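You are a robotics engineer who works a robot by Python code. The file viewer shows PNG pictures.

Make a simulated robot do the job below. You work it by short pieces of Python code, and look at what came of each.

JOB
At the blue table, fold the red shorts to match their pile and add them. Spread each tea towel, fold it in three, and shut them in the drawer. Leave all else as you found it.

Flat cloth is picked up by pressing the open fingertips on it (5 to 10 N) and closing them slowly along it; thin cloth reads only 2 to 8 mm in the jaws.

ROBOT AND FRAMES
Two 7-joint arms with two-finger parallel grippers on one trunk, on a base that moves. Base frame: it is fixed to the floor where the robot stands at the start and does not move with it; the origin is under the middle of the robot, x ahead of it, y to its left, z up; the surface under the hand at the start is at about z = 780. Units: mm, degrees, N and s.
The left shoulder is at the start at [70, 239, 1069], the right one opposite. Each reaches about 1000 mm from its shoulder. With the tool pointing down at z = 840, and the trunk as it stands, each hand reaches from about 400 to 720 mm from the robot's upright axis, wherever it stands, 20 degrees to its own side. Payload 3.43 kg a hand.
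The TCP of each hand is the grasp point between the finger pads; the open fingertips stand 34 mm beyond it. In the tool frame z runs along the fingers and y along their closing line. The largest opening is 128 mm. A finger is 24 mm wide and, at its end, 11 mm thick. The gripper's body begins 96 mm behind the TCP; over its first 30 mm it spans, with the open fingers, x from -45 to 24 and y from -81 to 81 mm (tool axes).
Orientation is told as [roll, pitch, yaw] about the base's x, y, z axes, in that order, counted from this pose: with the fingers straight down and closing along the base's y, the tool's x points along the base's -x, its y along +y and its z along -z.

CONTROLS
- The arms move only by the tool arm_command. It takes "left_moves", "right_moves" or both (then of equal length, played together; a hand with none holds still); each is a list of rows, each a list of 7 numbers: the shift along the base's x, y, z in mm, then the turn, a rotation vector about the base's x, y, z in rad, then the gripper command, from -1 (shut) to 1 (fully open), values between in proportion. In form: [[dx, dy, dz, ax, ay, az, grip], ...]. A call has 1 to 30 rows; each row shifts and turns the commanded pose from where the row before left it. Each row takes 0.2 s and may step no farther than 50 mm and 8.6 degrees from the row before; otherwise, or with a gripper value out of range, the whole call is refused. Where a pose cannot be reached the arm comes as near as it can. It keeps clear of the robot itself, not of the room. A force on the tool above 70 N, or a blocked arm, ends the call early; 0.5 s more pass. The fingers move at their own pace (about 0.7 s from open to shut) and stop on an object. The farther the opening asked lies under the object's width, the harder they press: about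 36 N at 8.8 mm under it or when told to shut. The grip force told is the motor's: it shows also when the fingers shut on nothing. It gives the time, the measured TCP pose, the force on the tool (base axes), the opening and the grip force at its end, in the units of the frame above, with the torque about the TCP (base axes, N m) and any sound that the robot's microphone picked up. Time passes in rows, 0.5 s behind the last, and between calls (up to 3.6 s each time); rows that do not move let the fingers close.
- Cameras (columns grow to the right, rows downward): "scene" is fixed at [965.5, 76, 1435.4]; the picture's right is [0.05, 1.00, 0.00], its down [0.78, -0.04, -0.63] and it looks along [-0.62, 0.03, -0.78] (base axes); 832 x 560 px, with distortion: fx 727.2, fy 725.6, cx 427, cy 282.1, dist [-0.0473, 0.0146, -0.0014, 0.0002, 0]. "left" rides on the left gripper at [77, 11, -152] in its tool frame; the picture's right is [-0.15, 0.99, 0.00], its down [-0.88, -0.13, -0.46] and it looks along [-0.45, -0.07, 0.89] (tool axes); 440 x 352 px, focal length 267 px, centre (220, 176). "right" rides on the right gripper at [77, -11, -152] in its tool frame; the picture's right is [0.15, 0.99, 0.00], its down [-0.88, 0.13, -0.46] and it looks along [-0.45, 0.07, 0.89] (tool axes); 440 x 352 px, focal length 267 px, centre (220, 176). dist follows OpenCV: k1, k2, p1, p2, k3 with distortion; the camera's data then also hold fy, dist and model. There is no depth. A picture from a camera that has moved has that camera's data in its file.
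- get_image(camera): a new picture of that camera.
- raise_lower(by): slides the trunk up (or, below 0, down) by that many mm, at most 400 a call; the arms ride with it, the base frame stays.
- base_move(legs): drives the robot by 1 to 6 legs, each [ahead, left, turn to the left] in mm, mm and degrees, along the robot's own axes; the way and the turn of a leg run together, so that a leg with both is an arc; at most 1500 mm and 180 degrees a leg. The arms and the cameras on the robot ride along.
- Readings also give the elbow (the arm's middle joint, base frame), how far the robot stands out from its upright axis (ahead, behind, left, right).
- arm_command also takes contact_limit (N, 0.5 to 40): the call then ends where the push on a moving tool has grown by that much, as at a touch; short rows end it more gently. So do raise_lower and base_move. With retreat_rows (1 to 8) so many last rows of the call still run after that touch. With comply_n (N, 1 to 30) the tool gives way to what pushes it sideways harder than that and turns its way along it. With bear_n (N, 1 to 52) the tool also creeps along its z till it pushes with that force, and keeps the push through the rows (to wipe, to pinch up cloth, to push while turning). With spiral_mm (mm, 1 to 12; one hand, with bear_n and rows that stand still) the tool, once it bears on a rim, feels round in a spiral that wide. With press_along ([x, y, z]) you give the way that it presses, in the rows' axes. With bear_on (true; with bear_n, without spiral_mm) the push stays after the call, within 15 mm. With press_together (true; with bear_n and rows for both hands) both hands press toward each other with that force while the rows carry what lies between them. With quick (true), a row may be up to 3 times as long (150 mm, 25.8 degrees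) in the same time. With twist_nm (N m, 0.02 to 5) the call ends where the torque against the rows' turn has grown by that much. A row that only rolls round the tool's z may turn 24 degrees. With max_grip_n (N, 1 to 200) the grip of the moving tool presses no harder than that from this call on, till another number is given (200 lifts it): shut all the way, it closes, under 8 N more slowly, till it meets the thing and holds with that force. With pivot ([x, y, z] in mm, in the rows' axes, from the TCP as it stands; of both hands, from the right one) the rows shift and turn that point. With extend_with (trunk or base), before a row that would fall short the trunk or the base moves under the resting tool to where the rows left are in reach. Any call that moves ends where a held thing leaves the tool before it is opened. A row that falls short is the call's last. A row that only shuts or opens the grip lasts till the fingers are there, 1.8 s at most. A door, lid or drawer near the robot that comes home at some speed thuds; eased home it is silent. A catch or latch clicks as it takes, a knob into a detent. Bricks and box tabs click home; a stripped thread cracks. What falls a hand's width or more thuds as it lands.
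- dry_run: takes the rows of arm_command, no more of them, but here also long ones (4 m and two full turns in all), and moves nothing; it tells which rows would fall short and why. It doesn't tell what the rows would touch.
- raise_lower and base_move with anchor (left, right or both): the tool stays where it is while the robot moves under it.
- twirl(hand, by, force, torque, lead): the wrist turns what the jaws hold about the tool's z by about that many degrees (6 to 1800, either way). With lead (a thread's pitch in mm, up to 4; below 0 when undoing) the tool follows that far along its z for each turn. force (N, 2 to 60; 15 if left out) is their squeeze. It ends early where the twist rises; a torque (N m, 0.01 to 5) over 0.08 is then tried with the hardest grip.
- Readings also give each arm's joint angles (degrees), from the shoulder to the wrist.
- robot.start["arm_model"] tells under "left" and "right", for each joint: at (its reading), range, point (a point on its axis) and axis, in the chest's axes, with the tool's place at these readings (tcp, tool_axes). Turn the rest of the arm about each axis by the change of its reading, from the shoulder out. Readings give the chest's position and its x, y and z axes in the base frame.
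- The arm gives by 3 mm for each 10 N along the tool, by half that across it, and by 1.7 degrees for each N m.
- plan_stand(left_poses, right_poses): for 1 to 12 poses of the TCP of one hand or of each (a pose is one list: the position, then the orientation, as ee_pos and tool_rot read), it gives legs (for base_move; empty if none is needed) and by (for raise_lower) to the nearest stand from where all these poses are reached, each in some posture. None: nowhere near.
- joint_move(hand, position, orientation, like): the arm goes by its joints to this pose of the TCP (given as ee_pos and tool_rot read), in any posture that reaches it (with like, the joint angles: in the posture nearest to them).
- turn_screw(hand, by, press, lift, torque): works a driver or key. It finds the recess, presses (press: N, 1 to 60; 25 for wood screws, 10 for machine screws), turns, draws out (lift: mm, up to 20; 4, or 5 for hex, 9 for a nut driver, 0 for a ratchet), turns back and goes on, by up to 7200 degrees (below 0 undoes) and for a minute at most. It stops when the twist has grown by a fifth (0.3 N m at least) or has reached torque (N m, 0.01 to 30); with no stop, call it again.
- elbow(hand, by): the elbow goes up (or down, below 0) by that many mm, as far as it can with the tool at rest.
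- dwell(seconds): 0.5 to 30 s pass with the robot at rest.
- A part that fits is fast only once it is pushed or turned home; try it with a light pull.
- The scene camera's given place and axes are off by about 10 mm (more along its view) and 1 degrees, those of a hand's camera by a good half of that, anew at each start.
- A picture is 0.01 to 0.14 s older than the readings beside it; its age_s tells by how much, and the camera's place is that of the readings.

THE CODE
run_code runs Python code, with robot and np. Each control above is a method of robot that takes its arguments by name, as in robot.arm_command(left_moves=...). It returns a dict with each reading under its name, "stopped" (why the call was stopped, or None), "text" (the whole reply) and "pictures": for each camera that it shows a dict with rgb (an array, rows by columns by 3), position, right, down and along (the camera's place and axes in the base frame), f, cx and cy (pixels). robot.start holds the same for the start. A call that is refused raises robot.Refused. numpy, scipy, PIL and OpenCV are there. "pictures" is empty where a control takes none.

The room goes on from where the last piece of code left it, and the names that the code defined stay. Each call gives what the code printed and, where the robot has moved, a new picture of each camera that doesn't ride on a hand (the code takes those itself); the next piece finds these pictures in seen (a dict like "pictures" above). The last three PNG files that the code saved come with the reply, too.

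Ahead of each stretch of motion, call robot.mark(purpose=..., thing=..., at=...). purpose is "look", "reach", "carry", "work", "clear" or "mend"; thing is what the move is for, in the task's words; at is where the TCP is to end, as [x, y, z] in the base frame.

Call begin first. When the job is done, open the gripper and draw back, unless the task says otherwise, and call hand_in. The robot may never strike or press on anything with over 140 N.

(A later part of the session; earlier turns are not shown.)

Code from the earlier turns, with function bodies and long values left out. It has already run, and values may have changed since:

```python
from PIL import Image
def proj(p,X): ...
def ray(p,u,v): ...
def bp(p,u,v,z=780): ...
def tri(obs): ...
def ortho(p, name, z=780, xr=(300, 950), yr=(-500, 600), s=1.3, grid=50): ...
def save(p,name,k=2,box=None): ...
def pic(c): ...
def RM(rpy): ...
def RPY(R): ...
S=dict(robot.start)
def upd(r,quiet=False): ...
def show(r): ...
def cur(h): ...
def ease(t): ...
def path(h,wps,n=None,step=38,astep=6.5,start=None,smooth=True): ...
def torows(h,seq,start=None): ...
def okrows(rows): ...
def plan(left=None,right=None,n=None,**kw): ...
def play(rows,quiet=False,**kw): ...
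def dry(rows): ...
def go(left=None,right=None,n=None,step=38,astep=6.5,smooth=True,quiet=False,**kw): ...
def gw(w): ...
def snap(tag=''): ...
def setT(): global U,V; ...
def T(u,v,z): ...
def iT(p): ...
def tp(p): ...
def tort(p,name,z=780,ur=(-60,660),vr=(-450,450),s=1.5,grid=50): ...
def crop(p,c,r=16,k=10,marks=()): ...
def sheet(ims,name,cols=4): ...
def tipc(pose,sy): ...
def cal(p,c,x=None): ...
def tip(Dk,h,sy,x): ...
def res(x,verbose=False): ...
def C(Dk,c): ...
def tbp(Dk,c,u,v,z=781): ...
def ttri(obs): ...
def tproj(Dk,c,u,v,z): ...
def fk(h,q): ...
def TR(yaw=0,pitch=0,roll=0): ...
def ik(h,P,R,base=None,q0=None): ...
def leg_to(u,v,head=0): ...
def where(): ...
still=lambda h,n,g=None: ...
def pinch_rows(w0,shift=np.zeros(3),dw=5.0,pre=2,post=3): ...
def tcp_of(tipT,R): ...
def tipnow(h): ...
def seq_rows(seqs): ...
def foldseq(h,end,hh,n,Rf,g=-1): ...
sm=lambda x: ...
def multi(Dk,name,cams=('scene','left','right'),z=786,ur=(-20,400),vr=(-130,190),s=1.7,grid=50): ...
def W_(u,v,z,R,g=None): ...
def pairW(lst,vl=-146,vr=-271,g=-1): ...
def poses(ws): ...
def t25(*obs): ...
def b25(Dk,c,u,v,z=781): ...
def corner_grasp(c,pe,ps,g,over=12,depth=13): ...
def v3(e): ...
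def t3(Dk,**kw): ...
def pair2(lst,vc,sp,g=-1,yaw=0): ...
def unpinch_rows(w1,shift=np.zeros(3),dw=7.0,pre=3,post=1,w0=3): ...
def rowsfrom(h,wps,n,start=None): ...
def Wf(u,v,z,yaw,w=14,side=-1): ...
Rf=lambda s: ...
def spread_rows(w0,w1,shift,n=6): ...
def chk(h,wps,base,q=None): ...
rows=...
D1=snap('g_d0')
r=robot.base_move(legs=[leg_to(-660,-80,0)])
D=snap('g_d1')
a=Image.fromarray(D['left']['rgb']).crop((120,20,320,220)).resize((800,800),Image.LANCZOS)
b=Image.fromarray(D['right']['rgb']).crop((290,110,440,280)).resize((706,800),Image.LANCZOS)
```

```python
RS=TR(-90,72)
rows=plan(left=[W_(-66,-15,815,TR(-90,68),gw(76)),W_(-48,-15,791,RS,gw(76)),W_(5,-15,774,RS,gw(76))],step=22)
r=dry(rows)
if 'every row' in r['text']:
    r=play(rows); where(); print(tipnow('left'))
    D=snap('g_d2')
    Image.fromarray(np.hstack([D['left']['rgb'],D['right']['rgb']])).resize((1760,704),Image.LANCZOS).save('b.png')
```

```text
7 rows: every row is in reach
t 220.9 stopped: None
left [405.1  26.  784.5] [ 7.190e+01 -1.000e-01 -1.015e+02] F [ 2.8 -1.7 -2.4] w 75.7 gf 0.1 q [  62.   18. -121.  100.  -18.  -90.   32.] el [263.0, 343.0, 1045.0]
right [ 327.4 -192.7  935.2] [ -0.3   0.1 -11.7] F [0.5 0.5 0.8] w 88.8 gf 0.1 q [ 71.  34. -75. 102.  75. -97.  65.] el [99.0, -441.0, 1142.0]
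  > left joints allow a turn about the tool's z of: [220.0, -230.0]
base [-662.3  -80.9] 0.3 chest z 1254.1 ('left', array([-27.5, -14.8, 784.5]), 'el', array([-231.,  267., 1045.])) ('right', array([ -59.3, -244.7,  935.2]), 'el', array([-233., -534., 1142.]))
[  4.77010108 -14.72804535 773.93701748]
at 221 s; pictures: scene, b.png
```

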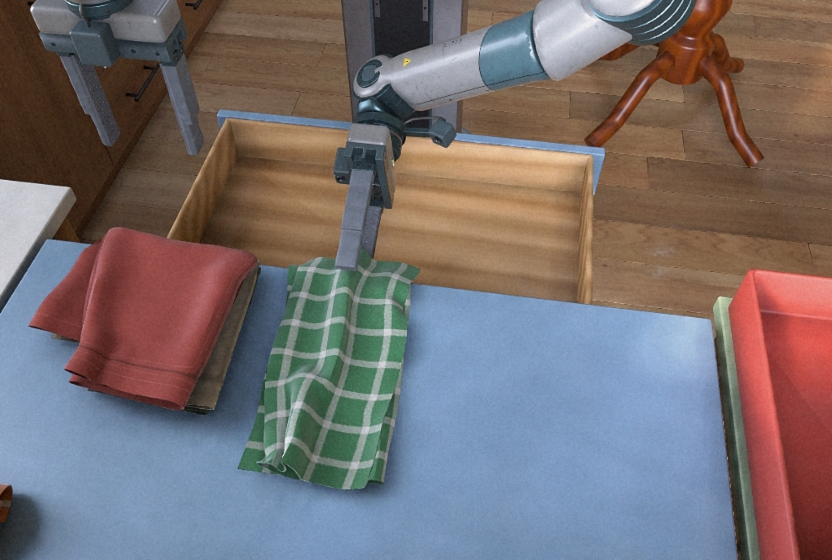

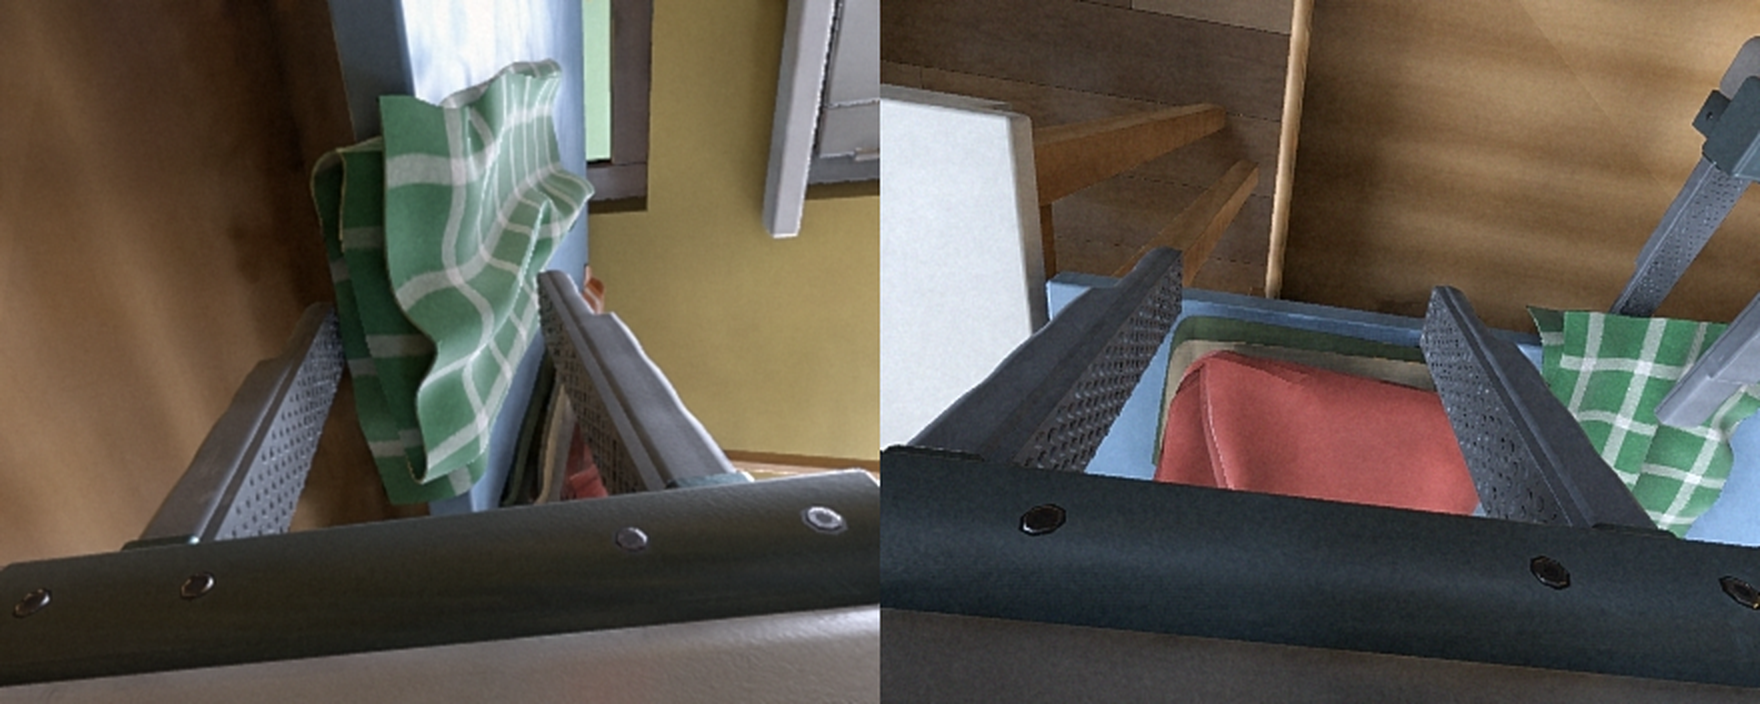

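```python
def scoop_rows(h,v,lst,R,tilt):
    e=np.array([np.cos(np.radians(tilt)),np.sin(np.radians(tilt))]); seq=[]; wp=lst[0][2]
    for lu,lz,w in lst:
        c=np.array([lu,lz])+e*w/2
        seq.append((tcp_of((c[0],v,c[1]),R),R,gw(wp) if wp>5 else -1)); wp=w
    seq+= [(seq[-1][0],R,-1)]*3
    return seq_rows({h:seq})
SC=[(1,738,76),(6,740,74),(2,747,64),(-3,754,54),(-6,762,40),(-7,770,26),(-7,776,13),(-7,779.5,3)]
rows=scoop_rows('left',-15,SC,RS,72)
r=play(rows); print(tipnow('left'))
D=snap('g_d3')
Image.fromarray(np.hstack([D['left']['rgb'],D['right']['rgb']])).resize((1760,704),Image.LANCZOS).save('b.png')
```

```text
t 228.4 stopped: None
left [394.3  27.6 791.9] [ 7.240e+01  1.000e-01 -1.019e+02] F [ 3.  -1.9 -0.2] w 4.9 gf 7.4 q [  62.   18. -122.  102.  -19.  -92.   31.] el [264.0, 345.0, 1046.0]
right [ 327.2 -192.6  935.4] [ -0.3   0.1 -11.7] F [0.8 0.7 0.7] w 88.8 gf 0.1 q [ 71.  34. -75. 102.  75. -97.  65.] el [99.0, -441.0, 1142.0]
  > left joints allow a turn about the tool's z of: [220.0, -230.0]
[ -6.03901939 -15.54094895 781.61943937]
at 228 s; pictures: scene, b.png
```

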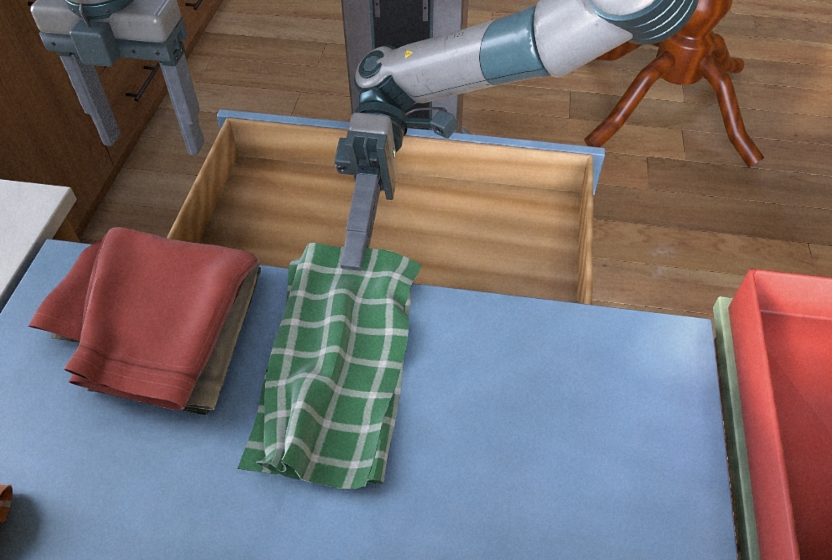

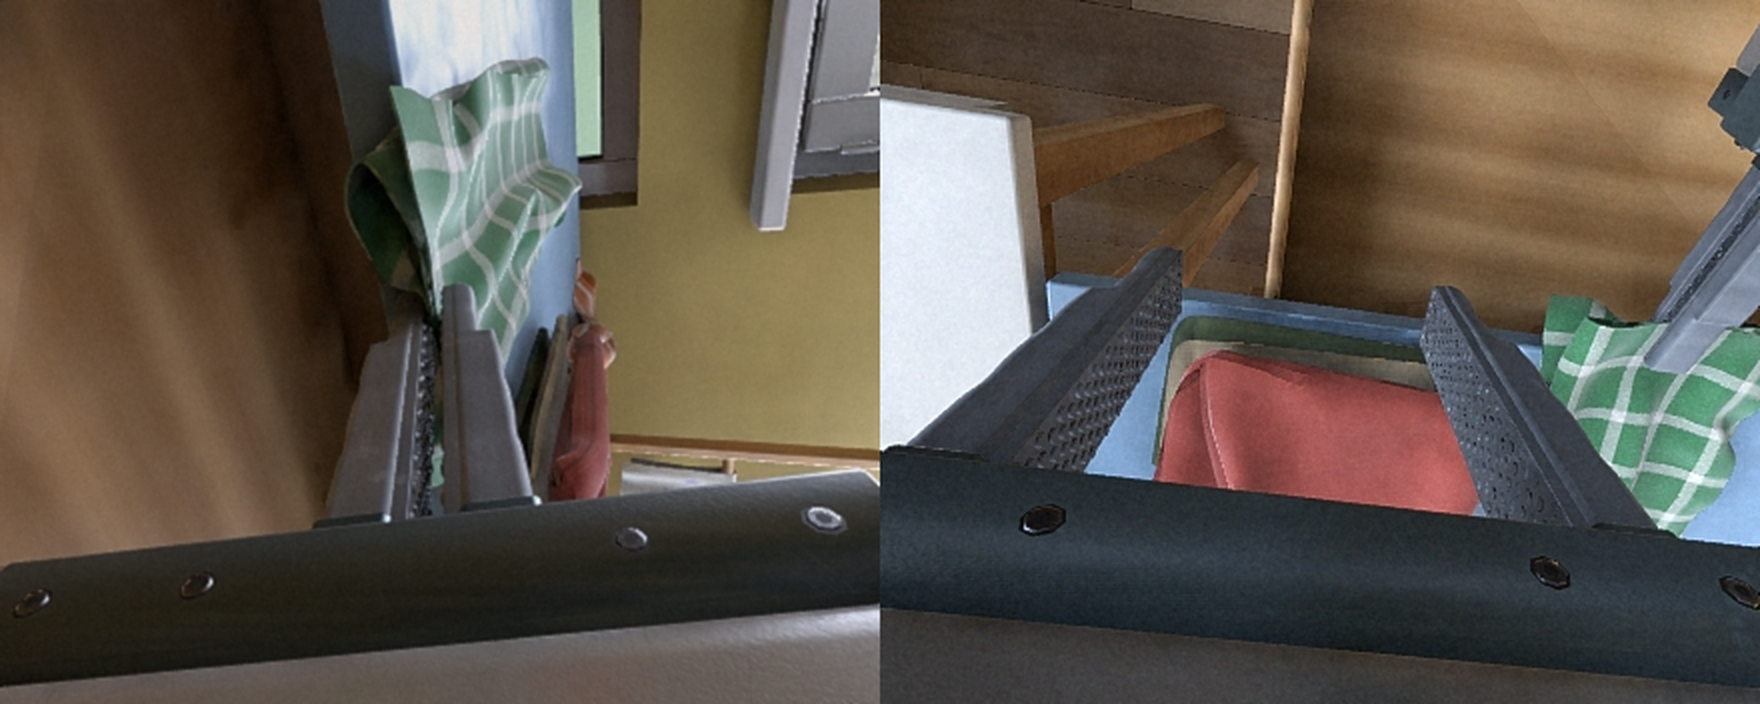

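```python
for px,z in [((458,238),748),((1180,312),748),((437,222),755),((1208,298),755),((436,233),755),((1207,309),755),((472,314),685),((1162,384),685)]:
    print(px,tbp(D,'scene',px[0]/2,px[1]/2,z))
PULL=[(-60,785,66),(-130,777,50),(-188,753,35),(-222,724,23),(-238,704,15)]
for u,z,t in PULL:
    b=np.array([-np.sin(np.radians(t)),np.cos(np.radians(t))]); pe=np.array([-b[1],b[0]])
    d=np.array([-284,755])-[u,z]; print(u,z,t,'along',round(d@b),'perp',round(d@pe))
rows=plan(left=[W_(u,-15,z,TR(-90,t),-1) for u,z,t in PULL],step=20,astep=4.5)
r=dry(rows)
print(S['left_gripper_force'],S['left_gripper_width'])
```

```text
(458, 238) [-288.3 -264.5  748. ]
(1180, 312) [-287.5  266.1  748. ]
(437, 222) [-295.7 -281.7  755. ]
(1208, 298) [-297.4  284.5  755. ]
(436, 233) [-283.3 -278.3  755. ]
(1207, 309) [-285.5  283.8  755. ]
(472, 314) [-275.  -262.4  685. ]
(1162, 384) [-278.5  264.2  685. ]
-60 785 66 along 192 perp 119
-130 777 50 along 104 perp 116
-188 753 35 along 57 perp 77
-222 724 23 along 53 perp 45
-238 704 15 along 61 perp 31
14 rows: every row is in reach
7.4 4.9
at 228 s; pictures: scene
```

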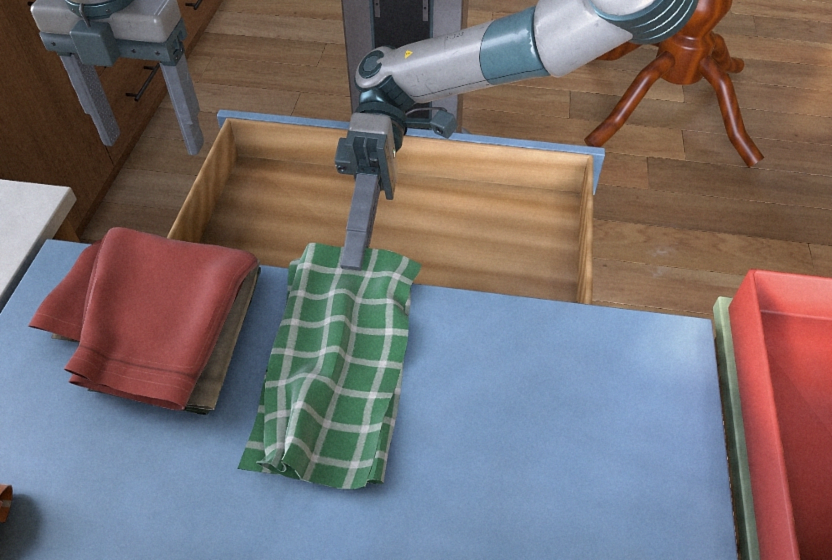

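```python
robot.mark(purpose='carry',thing='green tea towel',at=list(map(float,W_(-238,-15,704,TR(-90,15))[0])))
r=play(rows); print(tipnow('left'))
D=snap('g_d4')
save(D['scene'],'a.png',3,box=(180,60,640,400))
Image.fromarray(np.hstack([D['left']['rgb'],D['right']['rgb']])).resize((1760,704),Image.LANCZOS).save('b.png')
```

```text
t 232.3 stopped: None
left [190.2  70.7 736.2] [  14.9    0.  -101.7] F [ 0.6  0.  -0.6] w 4.7 gf 6.9 q [  60.   24. -109.  122.   35.  -85.   18.] el [256.0, 387.0, 1043.0]
right [ 327.3 -192.5  935.3] [ -0.3   0.1 -11.7] F [0.5 0.4 0.5] w 88.8 gf 0.0 q [ 71.  34. -75. 102.  75. -97.  65.] el [99.0, -441.0, 1142.0]
  > left joints allow a turn about the tool's z of: [220.0, -240.0]
[-238.3043604   -14.63014895  703.3432133 ]
at 232 s; pictures: scene, a.png, b.png
```

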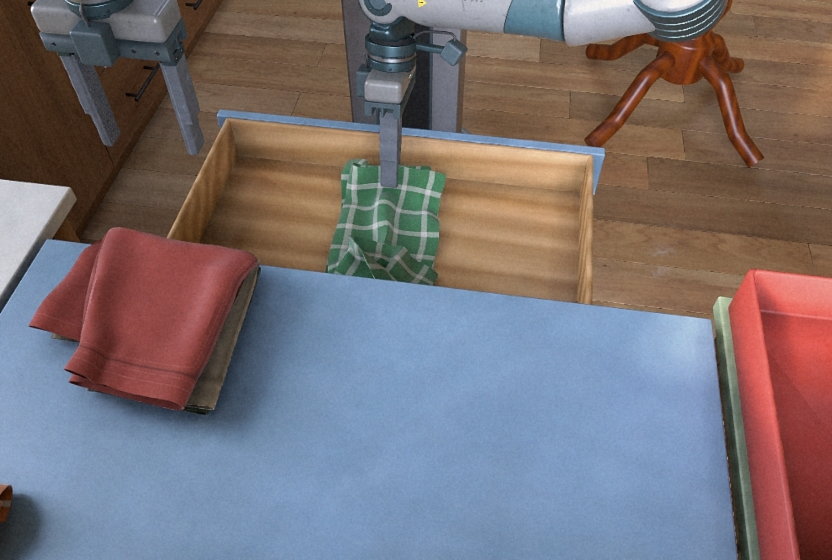

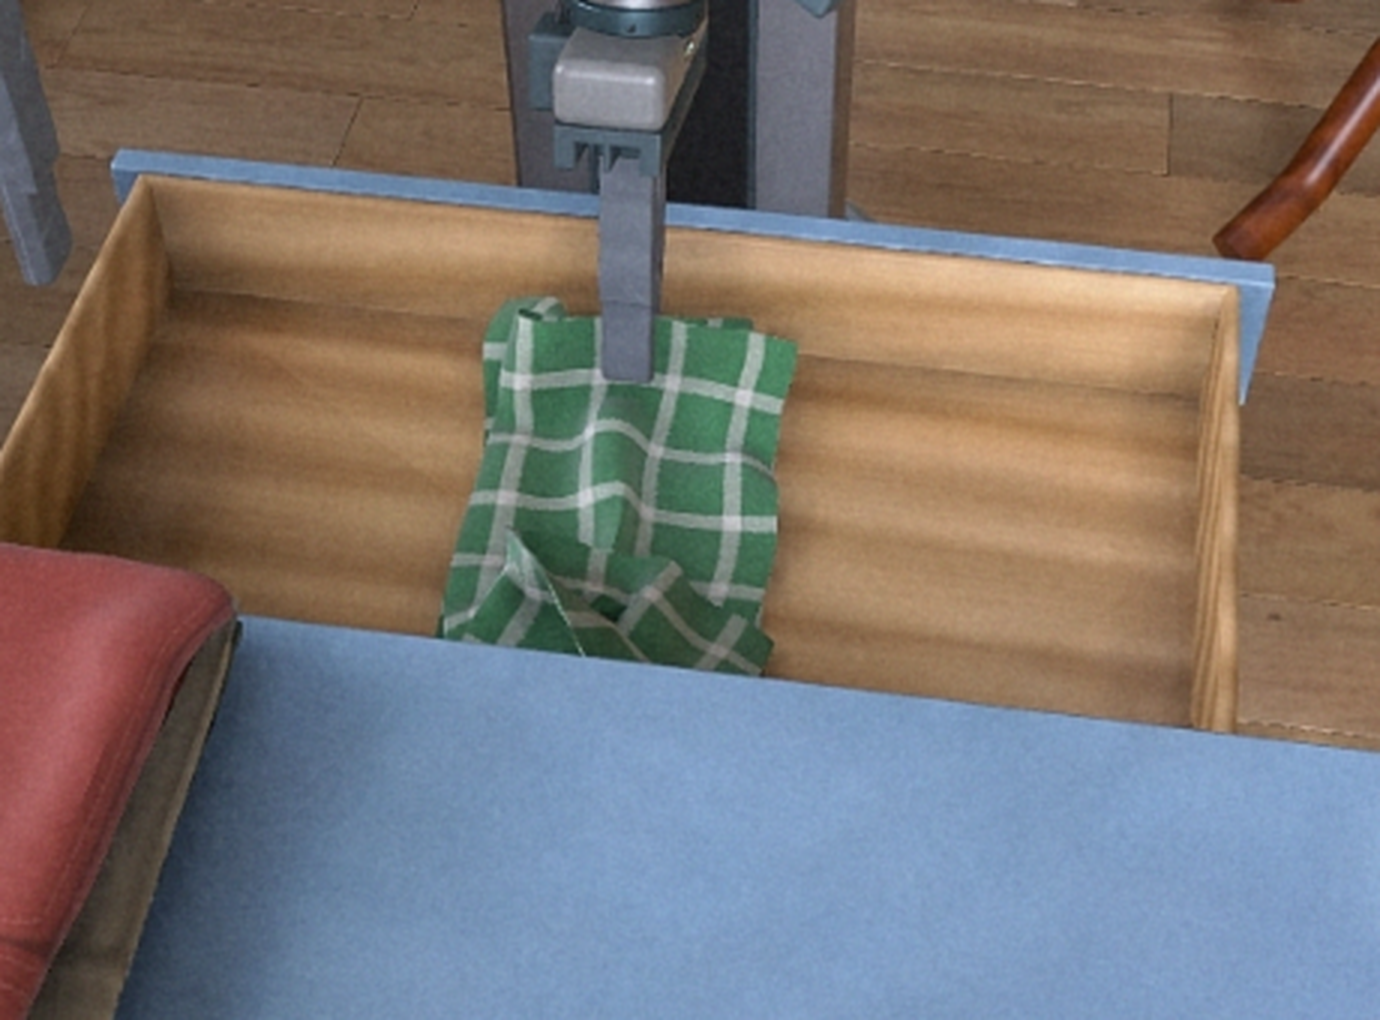

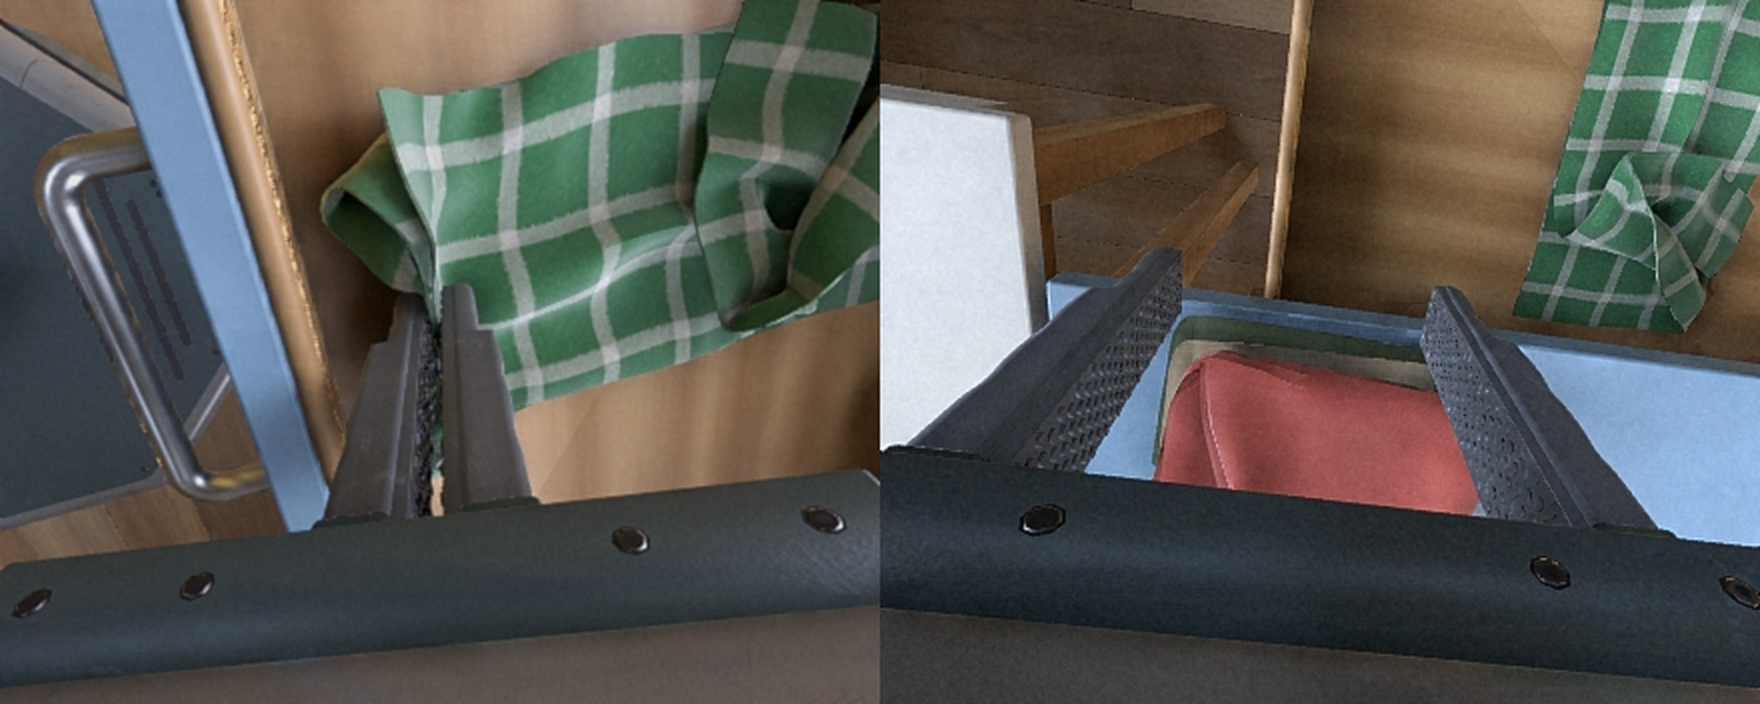

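```python
save(D['right'],'a.png',6,box=(300,0,440,190))
save(D['left'],'b.png',5,box=(260,0,440,220))
multi(D,'c.png',z=695,ur=(-300,80),vr=(-130,110),s=2.3)
```

```text
at 232 s; pictures: a.png, b.png, c.png
```

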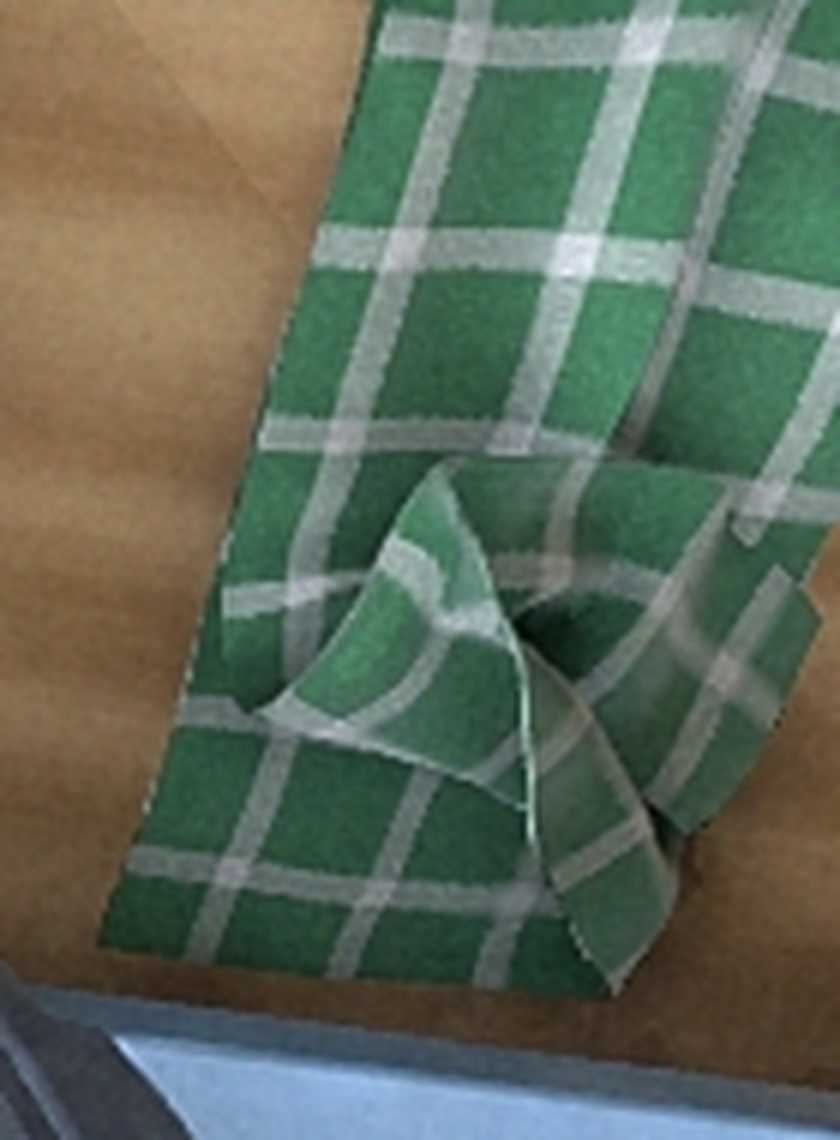

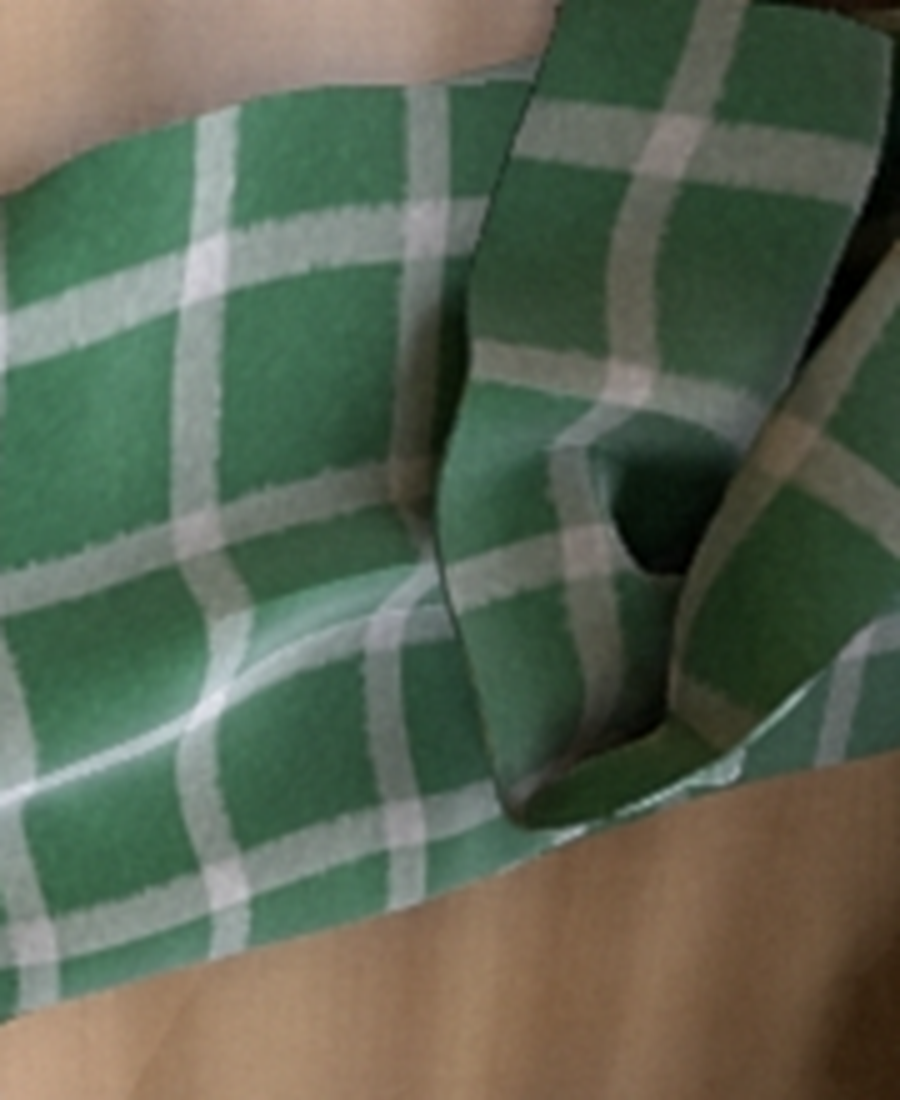

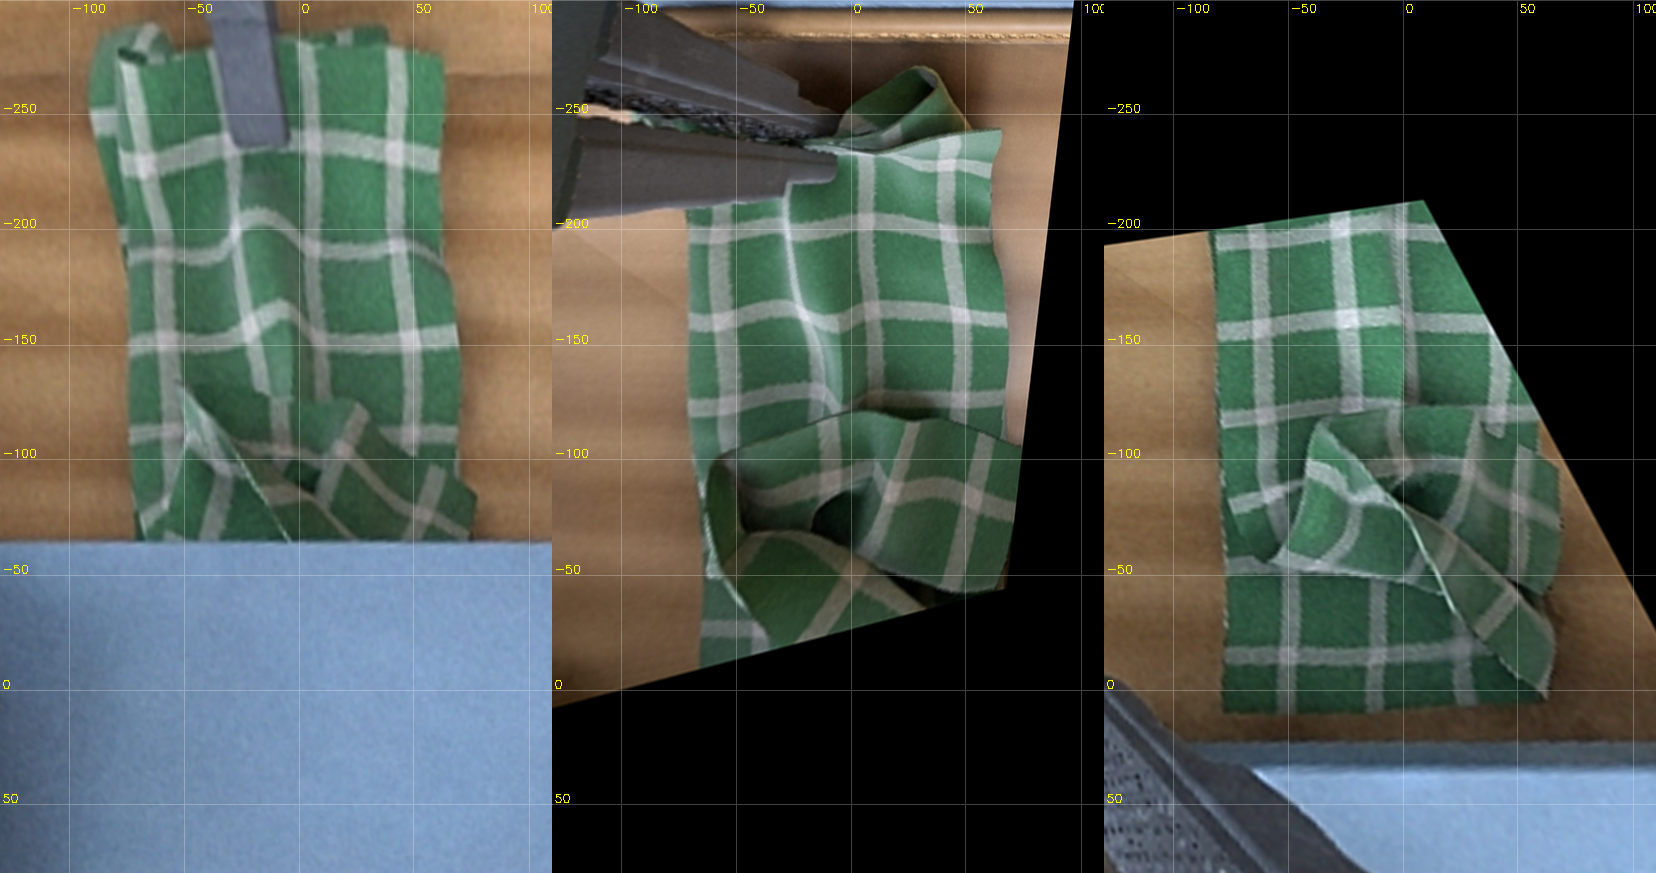

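```python
lf=lambda x,y:(D,'left',260+x/5,y/5); rt=lambda x,y:(D,'right',300+x/6,y/6); sc=lambda x,y:(D,'scene',180+x/3,60+y/3)
print('edge stripe A',ttri([lf(470,352),rt(728,485),sc(672,565)]))
print('edge stripe B',ttri([lf(520,128),rt(778,568),sc(738,618)]))
print('edge stripe C',ttri([lf(445,590),rt(588,460),sc(598,555)]))
print('peak',ttri([lf(520,820),rt(445,462),sc(512,530)]))
print('top layer cross',ttri([lf(425,228),rt(762,497),sc(722,592)]))
print('top layer cross R',ttri([lf(400,832),rt(345,432)]))
print('top layer cross R2',ttri([lf(232,882),rt(402,250),sc(505,497)]))
print('bottom corner',tbp(D,'right',300+100/6,945/6,686),tbp(D,'right',300+618/6,995/6,688))
```

```text
edge stripe A (array([-120.2,   27.9,  698.8]), [array([-0.5,  0.9]), array([-1.2,  0.9]), array([ 1.1, -0.7])])
edge stripe B (array([-104. ,   58.7,  686. ]), [array([-0.9, -0.6]), array([-0.6,  0.7]), array([-0.2, -0.6])])
edge stripe C (array([-121.3,   -7.4,  699.4]), [array([ 0.6, -1.8]), array([-1.8,  0.3]), array([ 0.3, -1.2])])
peak (array([-116.6,  -45.8,  714.4]), [array([-0.6, -1.2]), array([-0.6,  0.7]), array([-0.3, -0.9])])
top layer cross (array([-119. ,   47.9,  684.8]), [array([-0.6, -2.3]), array([-0.5,  0.6]), array([-1. , -0.6])])
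top layer cross R (array([-120.2,  -57.8,  690.4]), [array([ 0.6, -0.4]), array([-0.2, -0.5])])
top layer cross R2 (array([-156.5,  -59. ,  690.2]), [array([-0.4, -0.1]), array([-0.4,  0.6]), array([ 0.2, -0.4])])
bottom corner [ 13.1 -72.5 686. ] [  6.4  69.6 688. ]
at 232 s; pictures: none, as the robot has not moved
```

```python
vs=-12; g=gw(64)
zz=lambda t:690+12*abs(np.sin(np.radians(t)))
A_=[W_(-90,-150,850,TR(0,-10),g),W_(-135,-35,775,TR(0,-20),g),W_(-148,vs,712,TR(0,-20),g)]
B_=[W_(u,vs,zz(t),TR(0,t),g) for u,t in [(-145,-20),(-110,-10),(-70,3),(-30,20),(12,38)]]
s1=path('right',A_,step=32); s2=path('right',B_,step=14,astep=4.5,start=s1[-1])
rows=seq_rows({'right':s1+s2}); print(len(s1),len(s2))
r=dry(rows)
```

```text
11 15
26 rows: every row is in reach
at 232 s; pictures: scene
```

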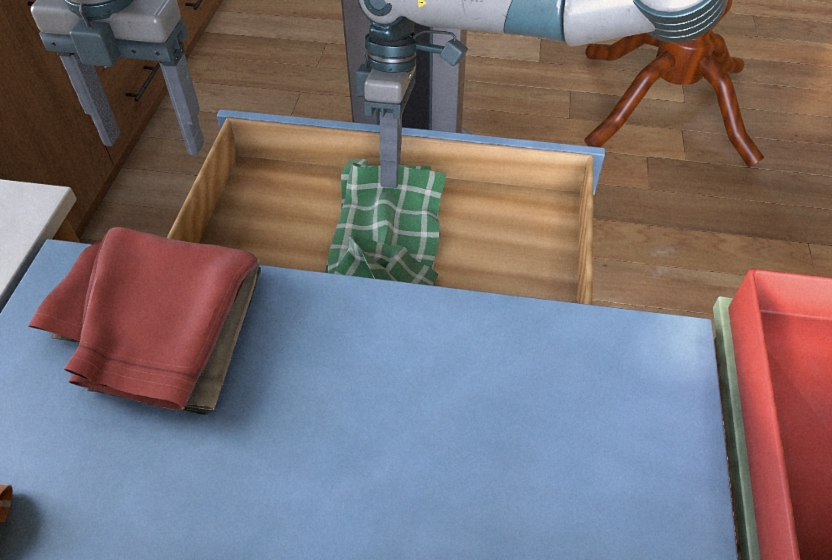

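```python
robot.mark(purpose='mend',thing='green tea towel',at=list(map(float,W_(8,vs,697,TR(0,34))[0])))
rows=seq_rows({'right':path('right',A_[:2]+[W_(-148,vs,725,TR(0,-20),g),W_(-147,vs,697,TR(0,-20),g)],step=30)})
r=play(rows); print(tipnow('right'))
D=snap('g_d5')
save(D['scene'],'a.png',3,box=(180,60,640,400))
Image.fromarray(np.hstack([D['left']['rgb'],D['right']['rgb']])).resize((1760,704),Image.LANCZOS).save('b.png')
```

```text
t 235.3 stopped: None
left [190.4  71.6 736. ] [ 1.490e+01 -1.000e-01 -1.017e+02] F [ 0.9  0.  -0.6] w 4.7 gf 6.8 q [  60.   24. -109.  122.   35.  -85.   18.] el [255.0, 387.0, 1042.9]
right [299.9  51.7 728.7] [ -0.1  20.1 -11.6] F [-0.2  0.1  1.1] w 63.8 gf 0.1 q [ 56.   1. -83.  64.  75. -90.  62.] el [152.0, -208.0, 1022.0]
  > right joints allow a turn about the tool's z of: [110.0, -230.0]
[-147.45746488  -11.06935026  696.77084406]
at 235 s; pictures: scene, a.png, b.png
```

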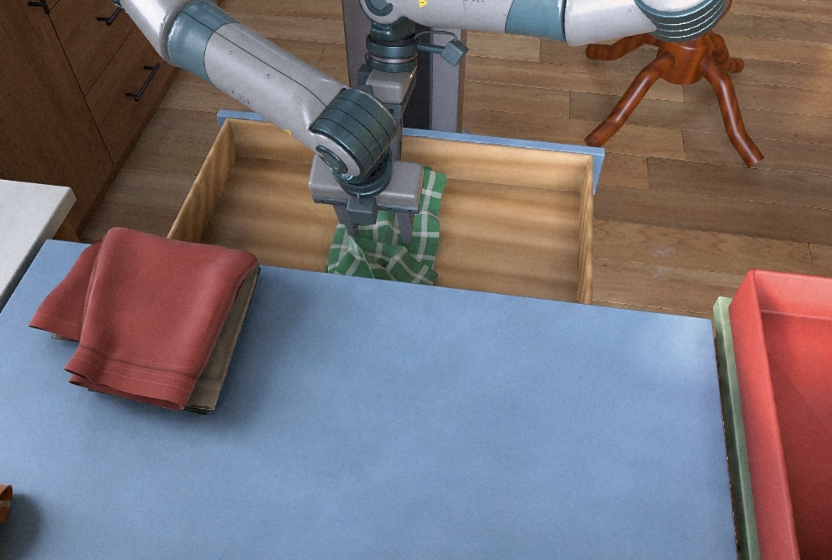

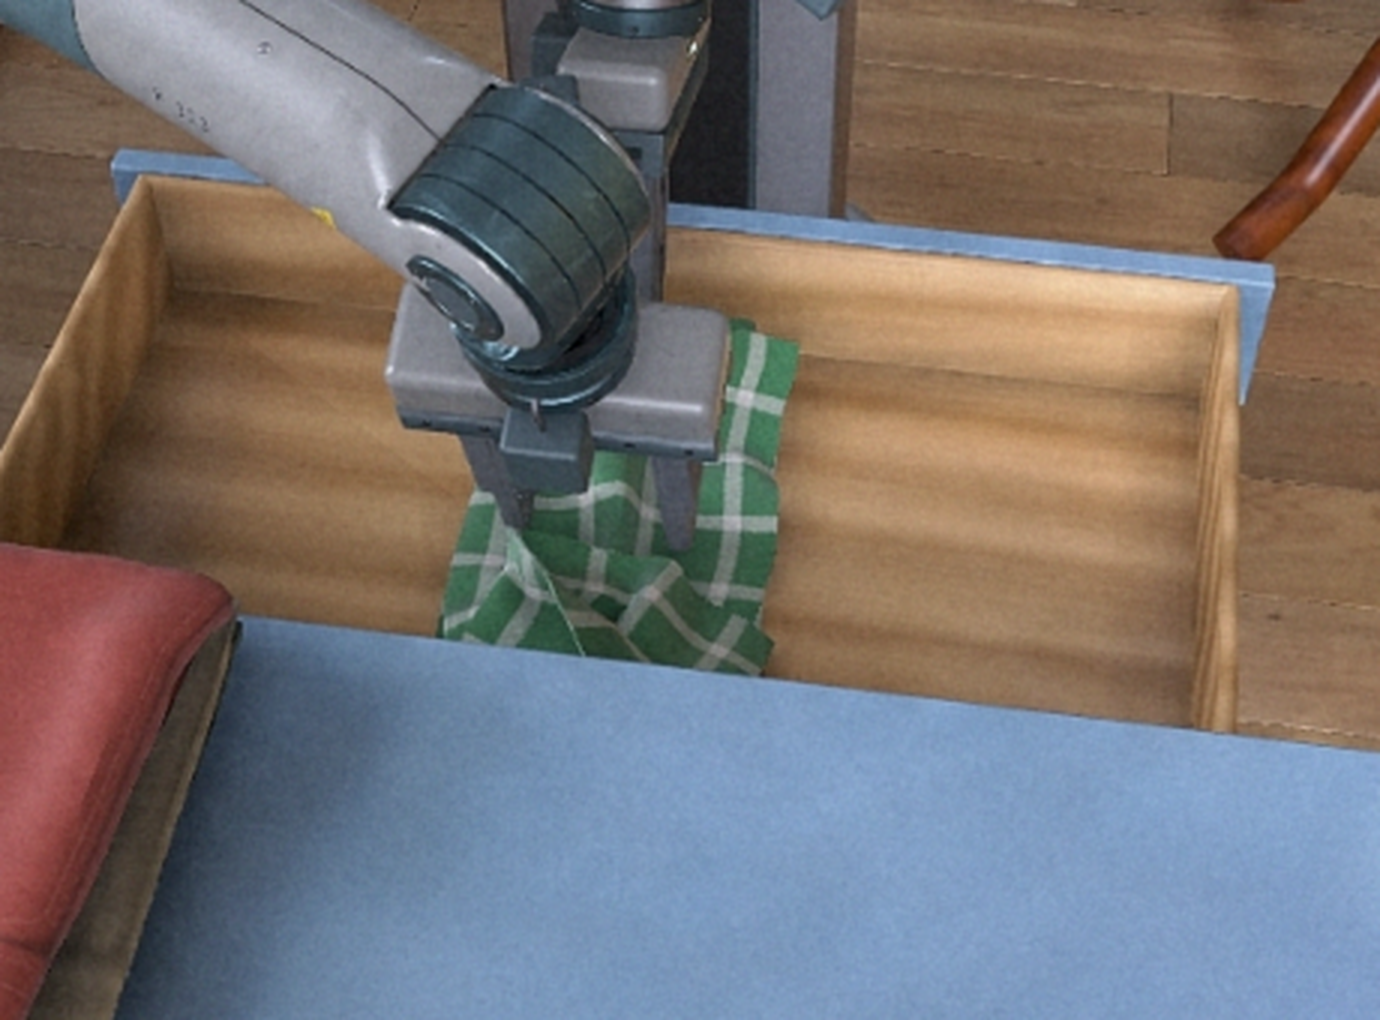

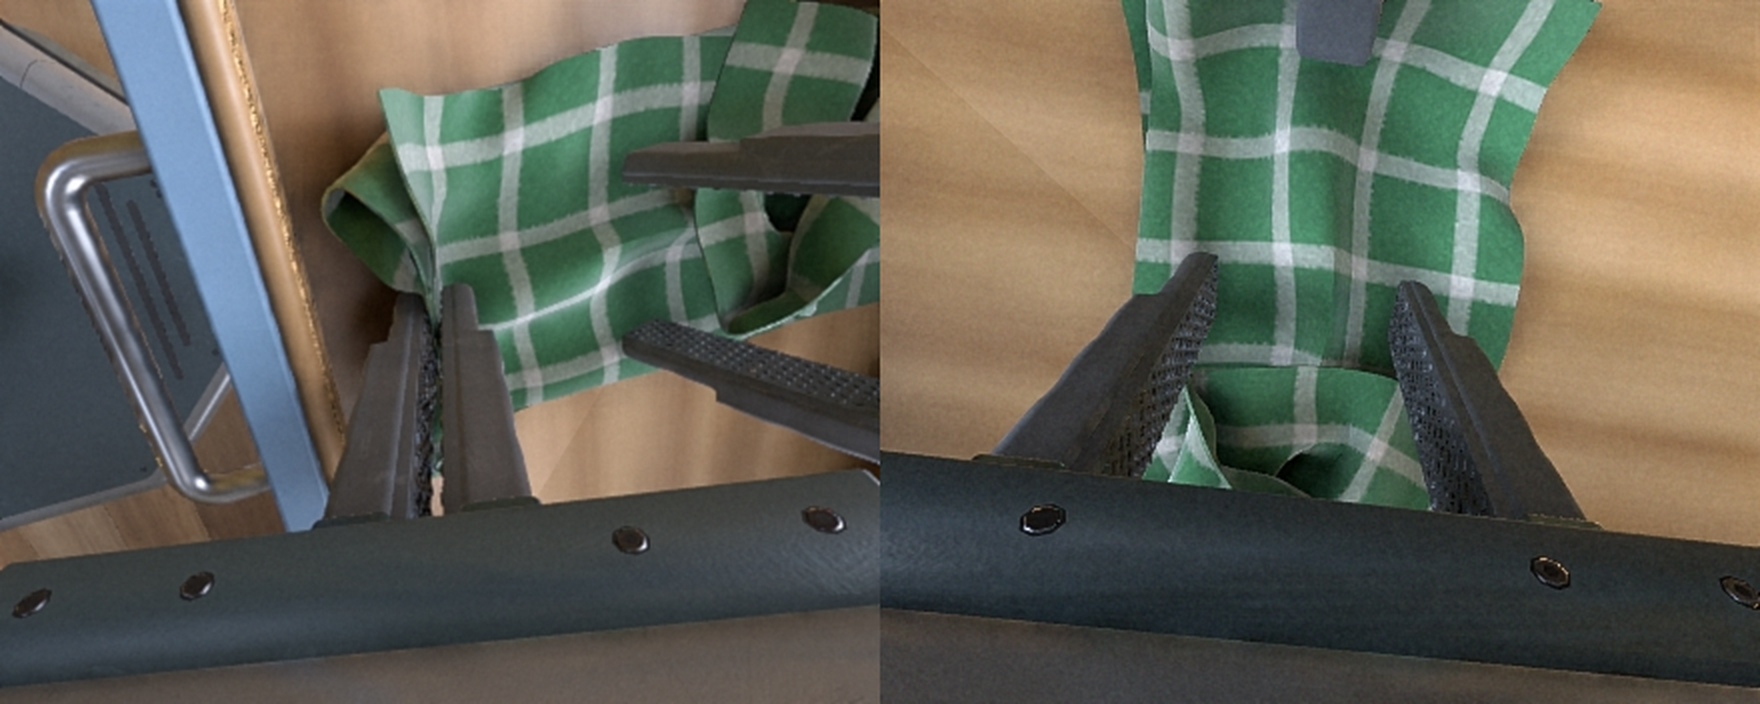

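```python
zz=lambda t:689.5+12*abs(np.sin(np.radians(t)))
B_=[W_(u,vs,zz(t),TR(0,t),g) for u,t in [(-134,-15),(-100,-6),(-60,6),(-25,20),(10,34)]]
rows=seq_rows({'right':path('right',B_,step=14,astep=4.5)})
r=dry(rows)
if 'every row' in r['text']:
    r=play(rows); print(tipnow('right'))
    D=snap('g_d6')
    save(D['scene'],'a.png',3,box=(180,60,640,400))
    Image.fromarray(np.hstack([D['left']['rgb'],D['right']['rgb']])).resize((1760,704),Image.LANCZOS).save('b.png')
```

```text
13 rows: every row is in reach
t 238.8 stopped: None
left [190.5  71.9 736.2] [  14.9    0.  -101.7] F [ 0.8  0.2 -0.9] w 4.8 gf 6.6 q [  60.   24. -109.  122.   35.  -85.   17.] el [255.0, 388.0, 1043.0]
right [423.9  24.6 724.2] [  0.  -34.3 -11.7] F [-0.4  0.6  0.2] w 63.8 gf 0.0 q [ 57.   5. -96.  79.  23. -73.  90.] el [145.0, -238.0, 1019.0]
  > right joints allow a turn about the tool's z of: [120.0, -300.0]
[ 10.30587546 -12.3809296  696.11265799]
at 239 s; pictures: scene, a.png, b.png
```

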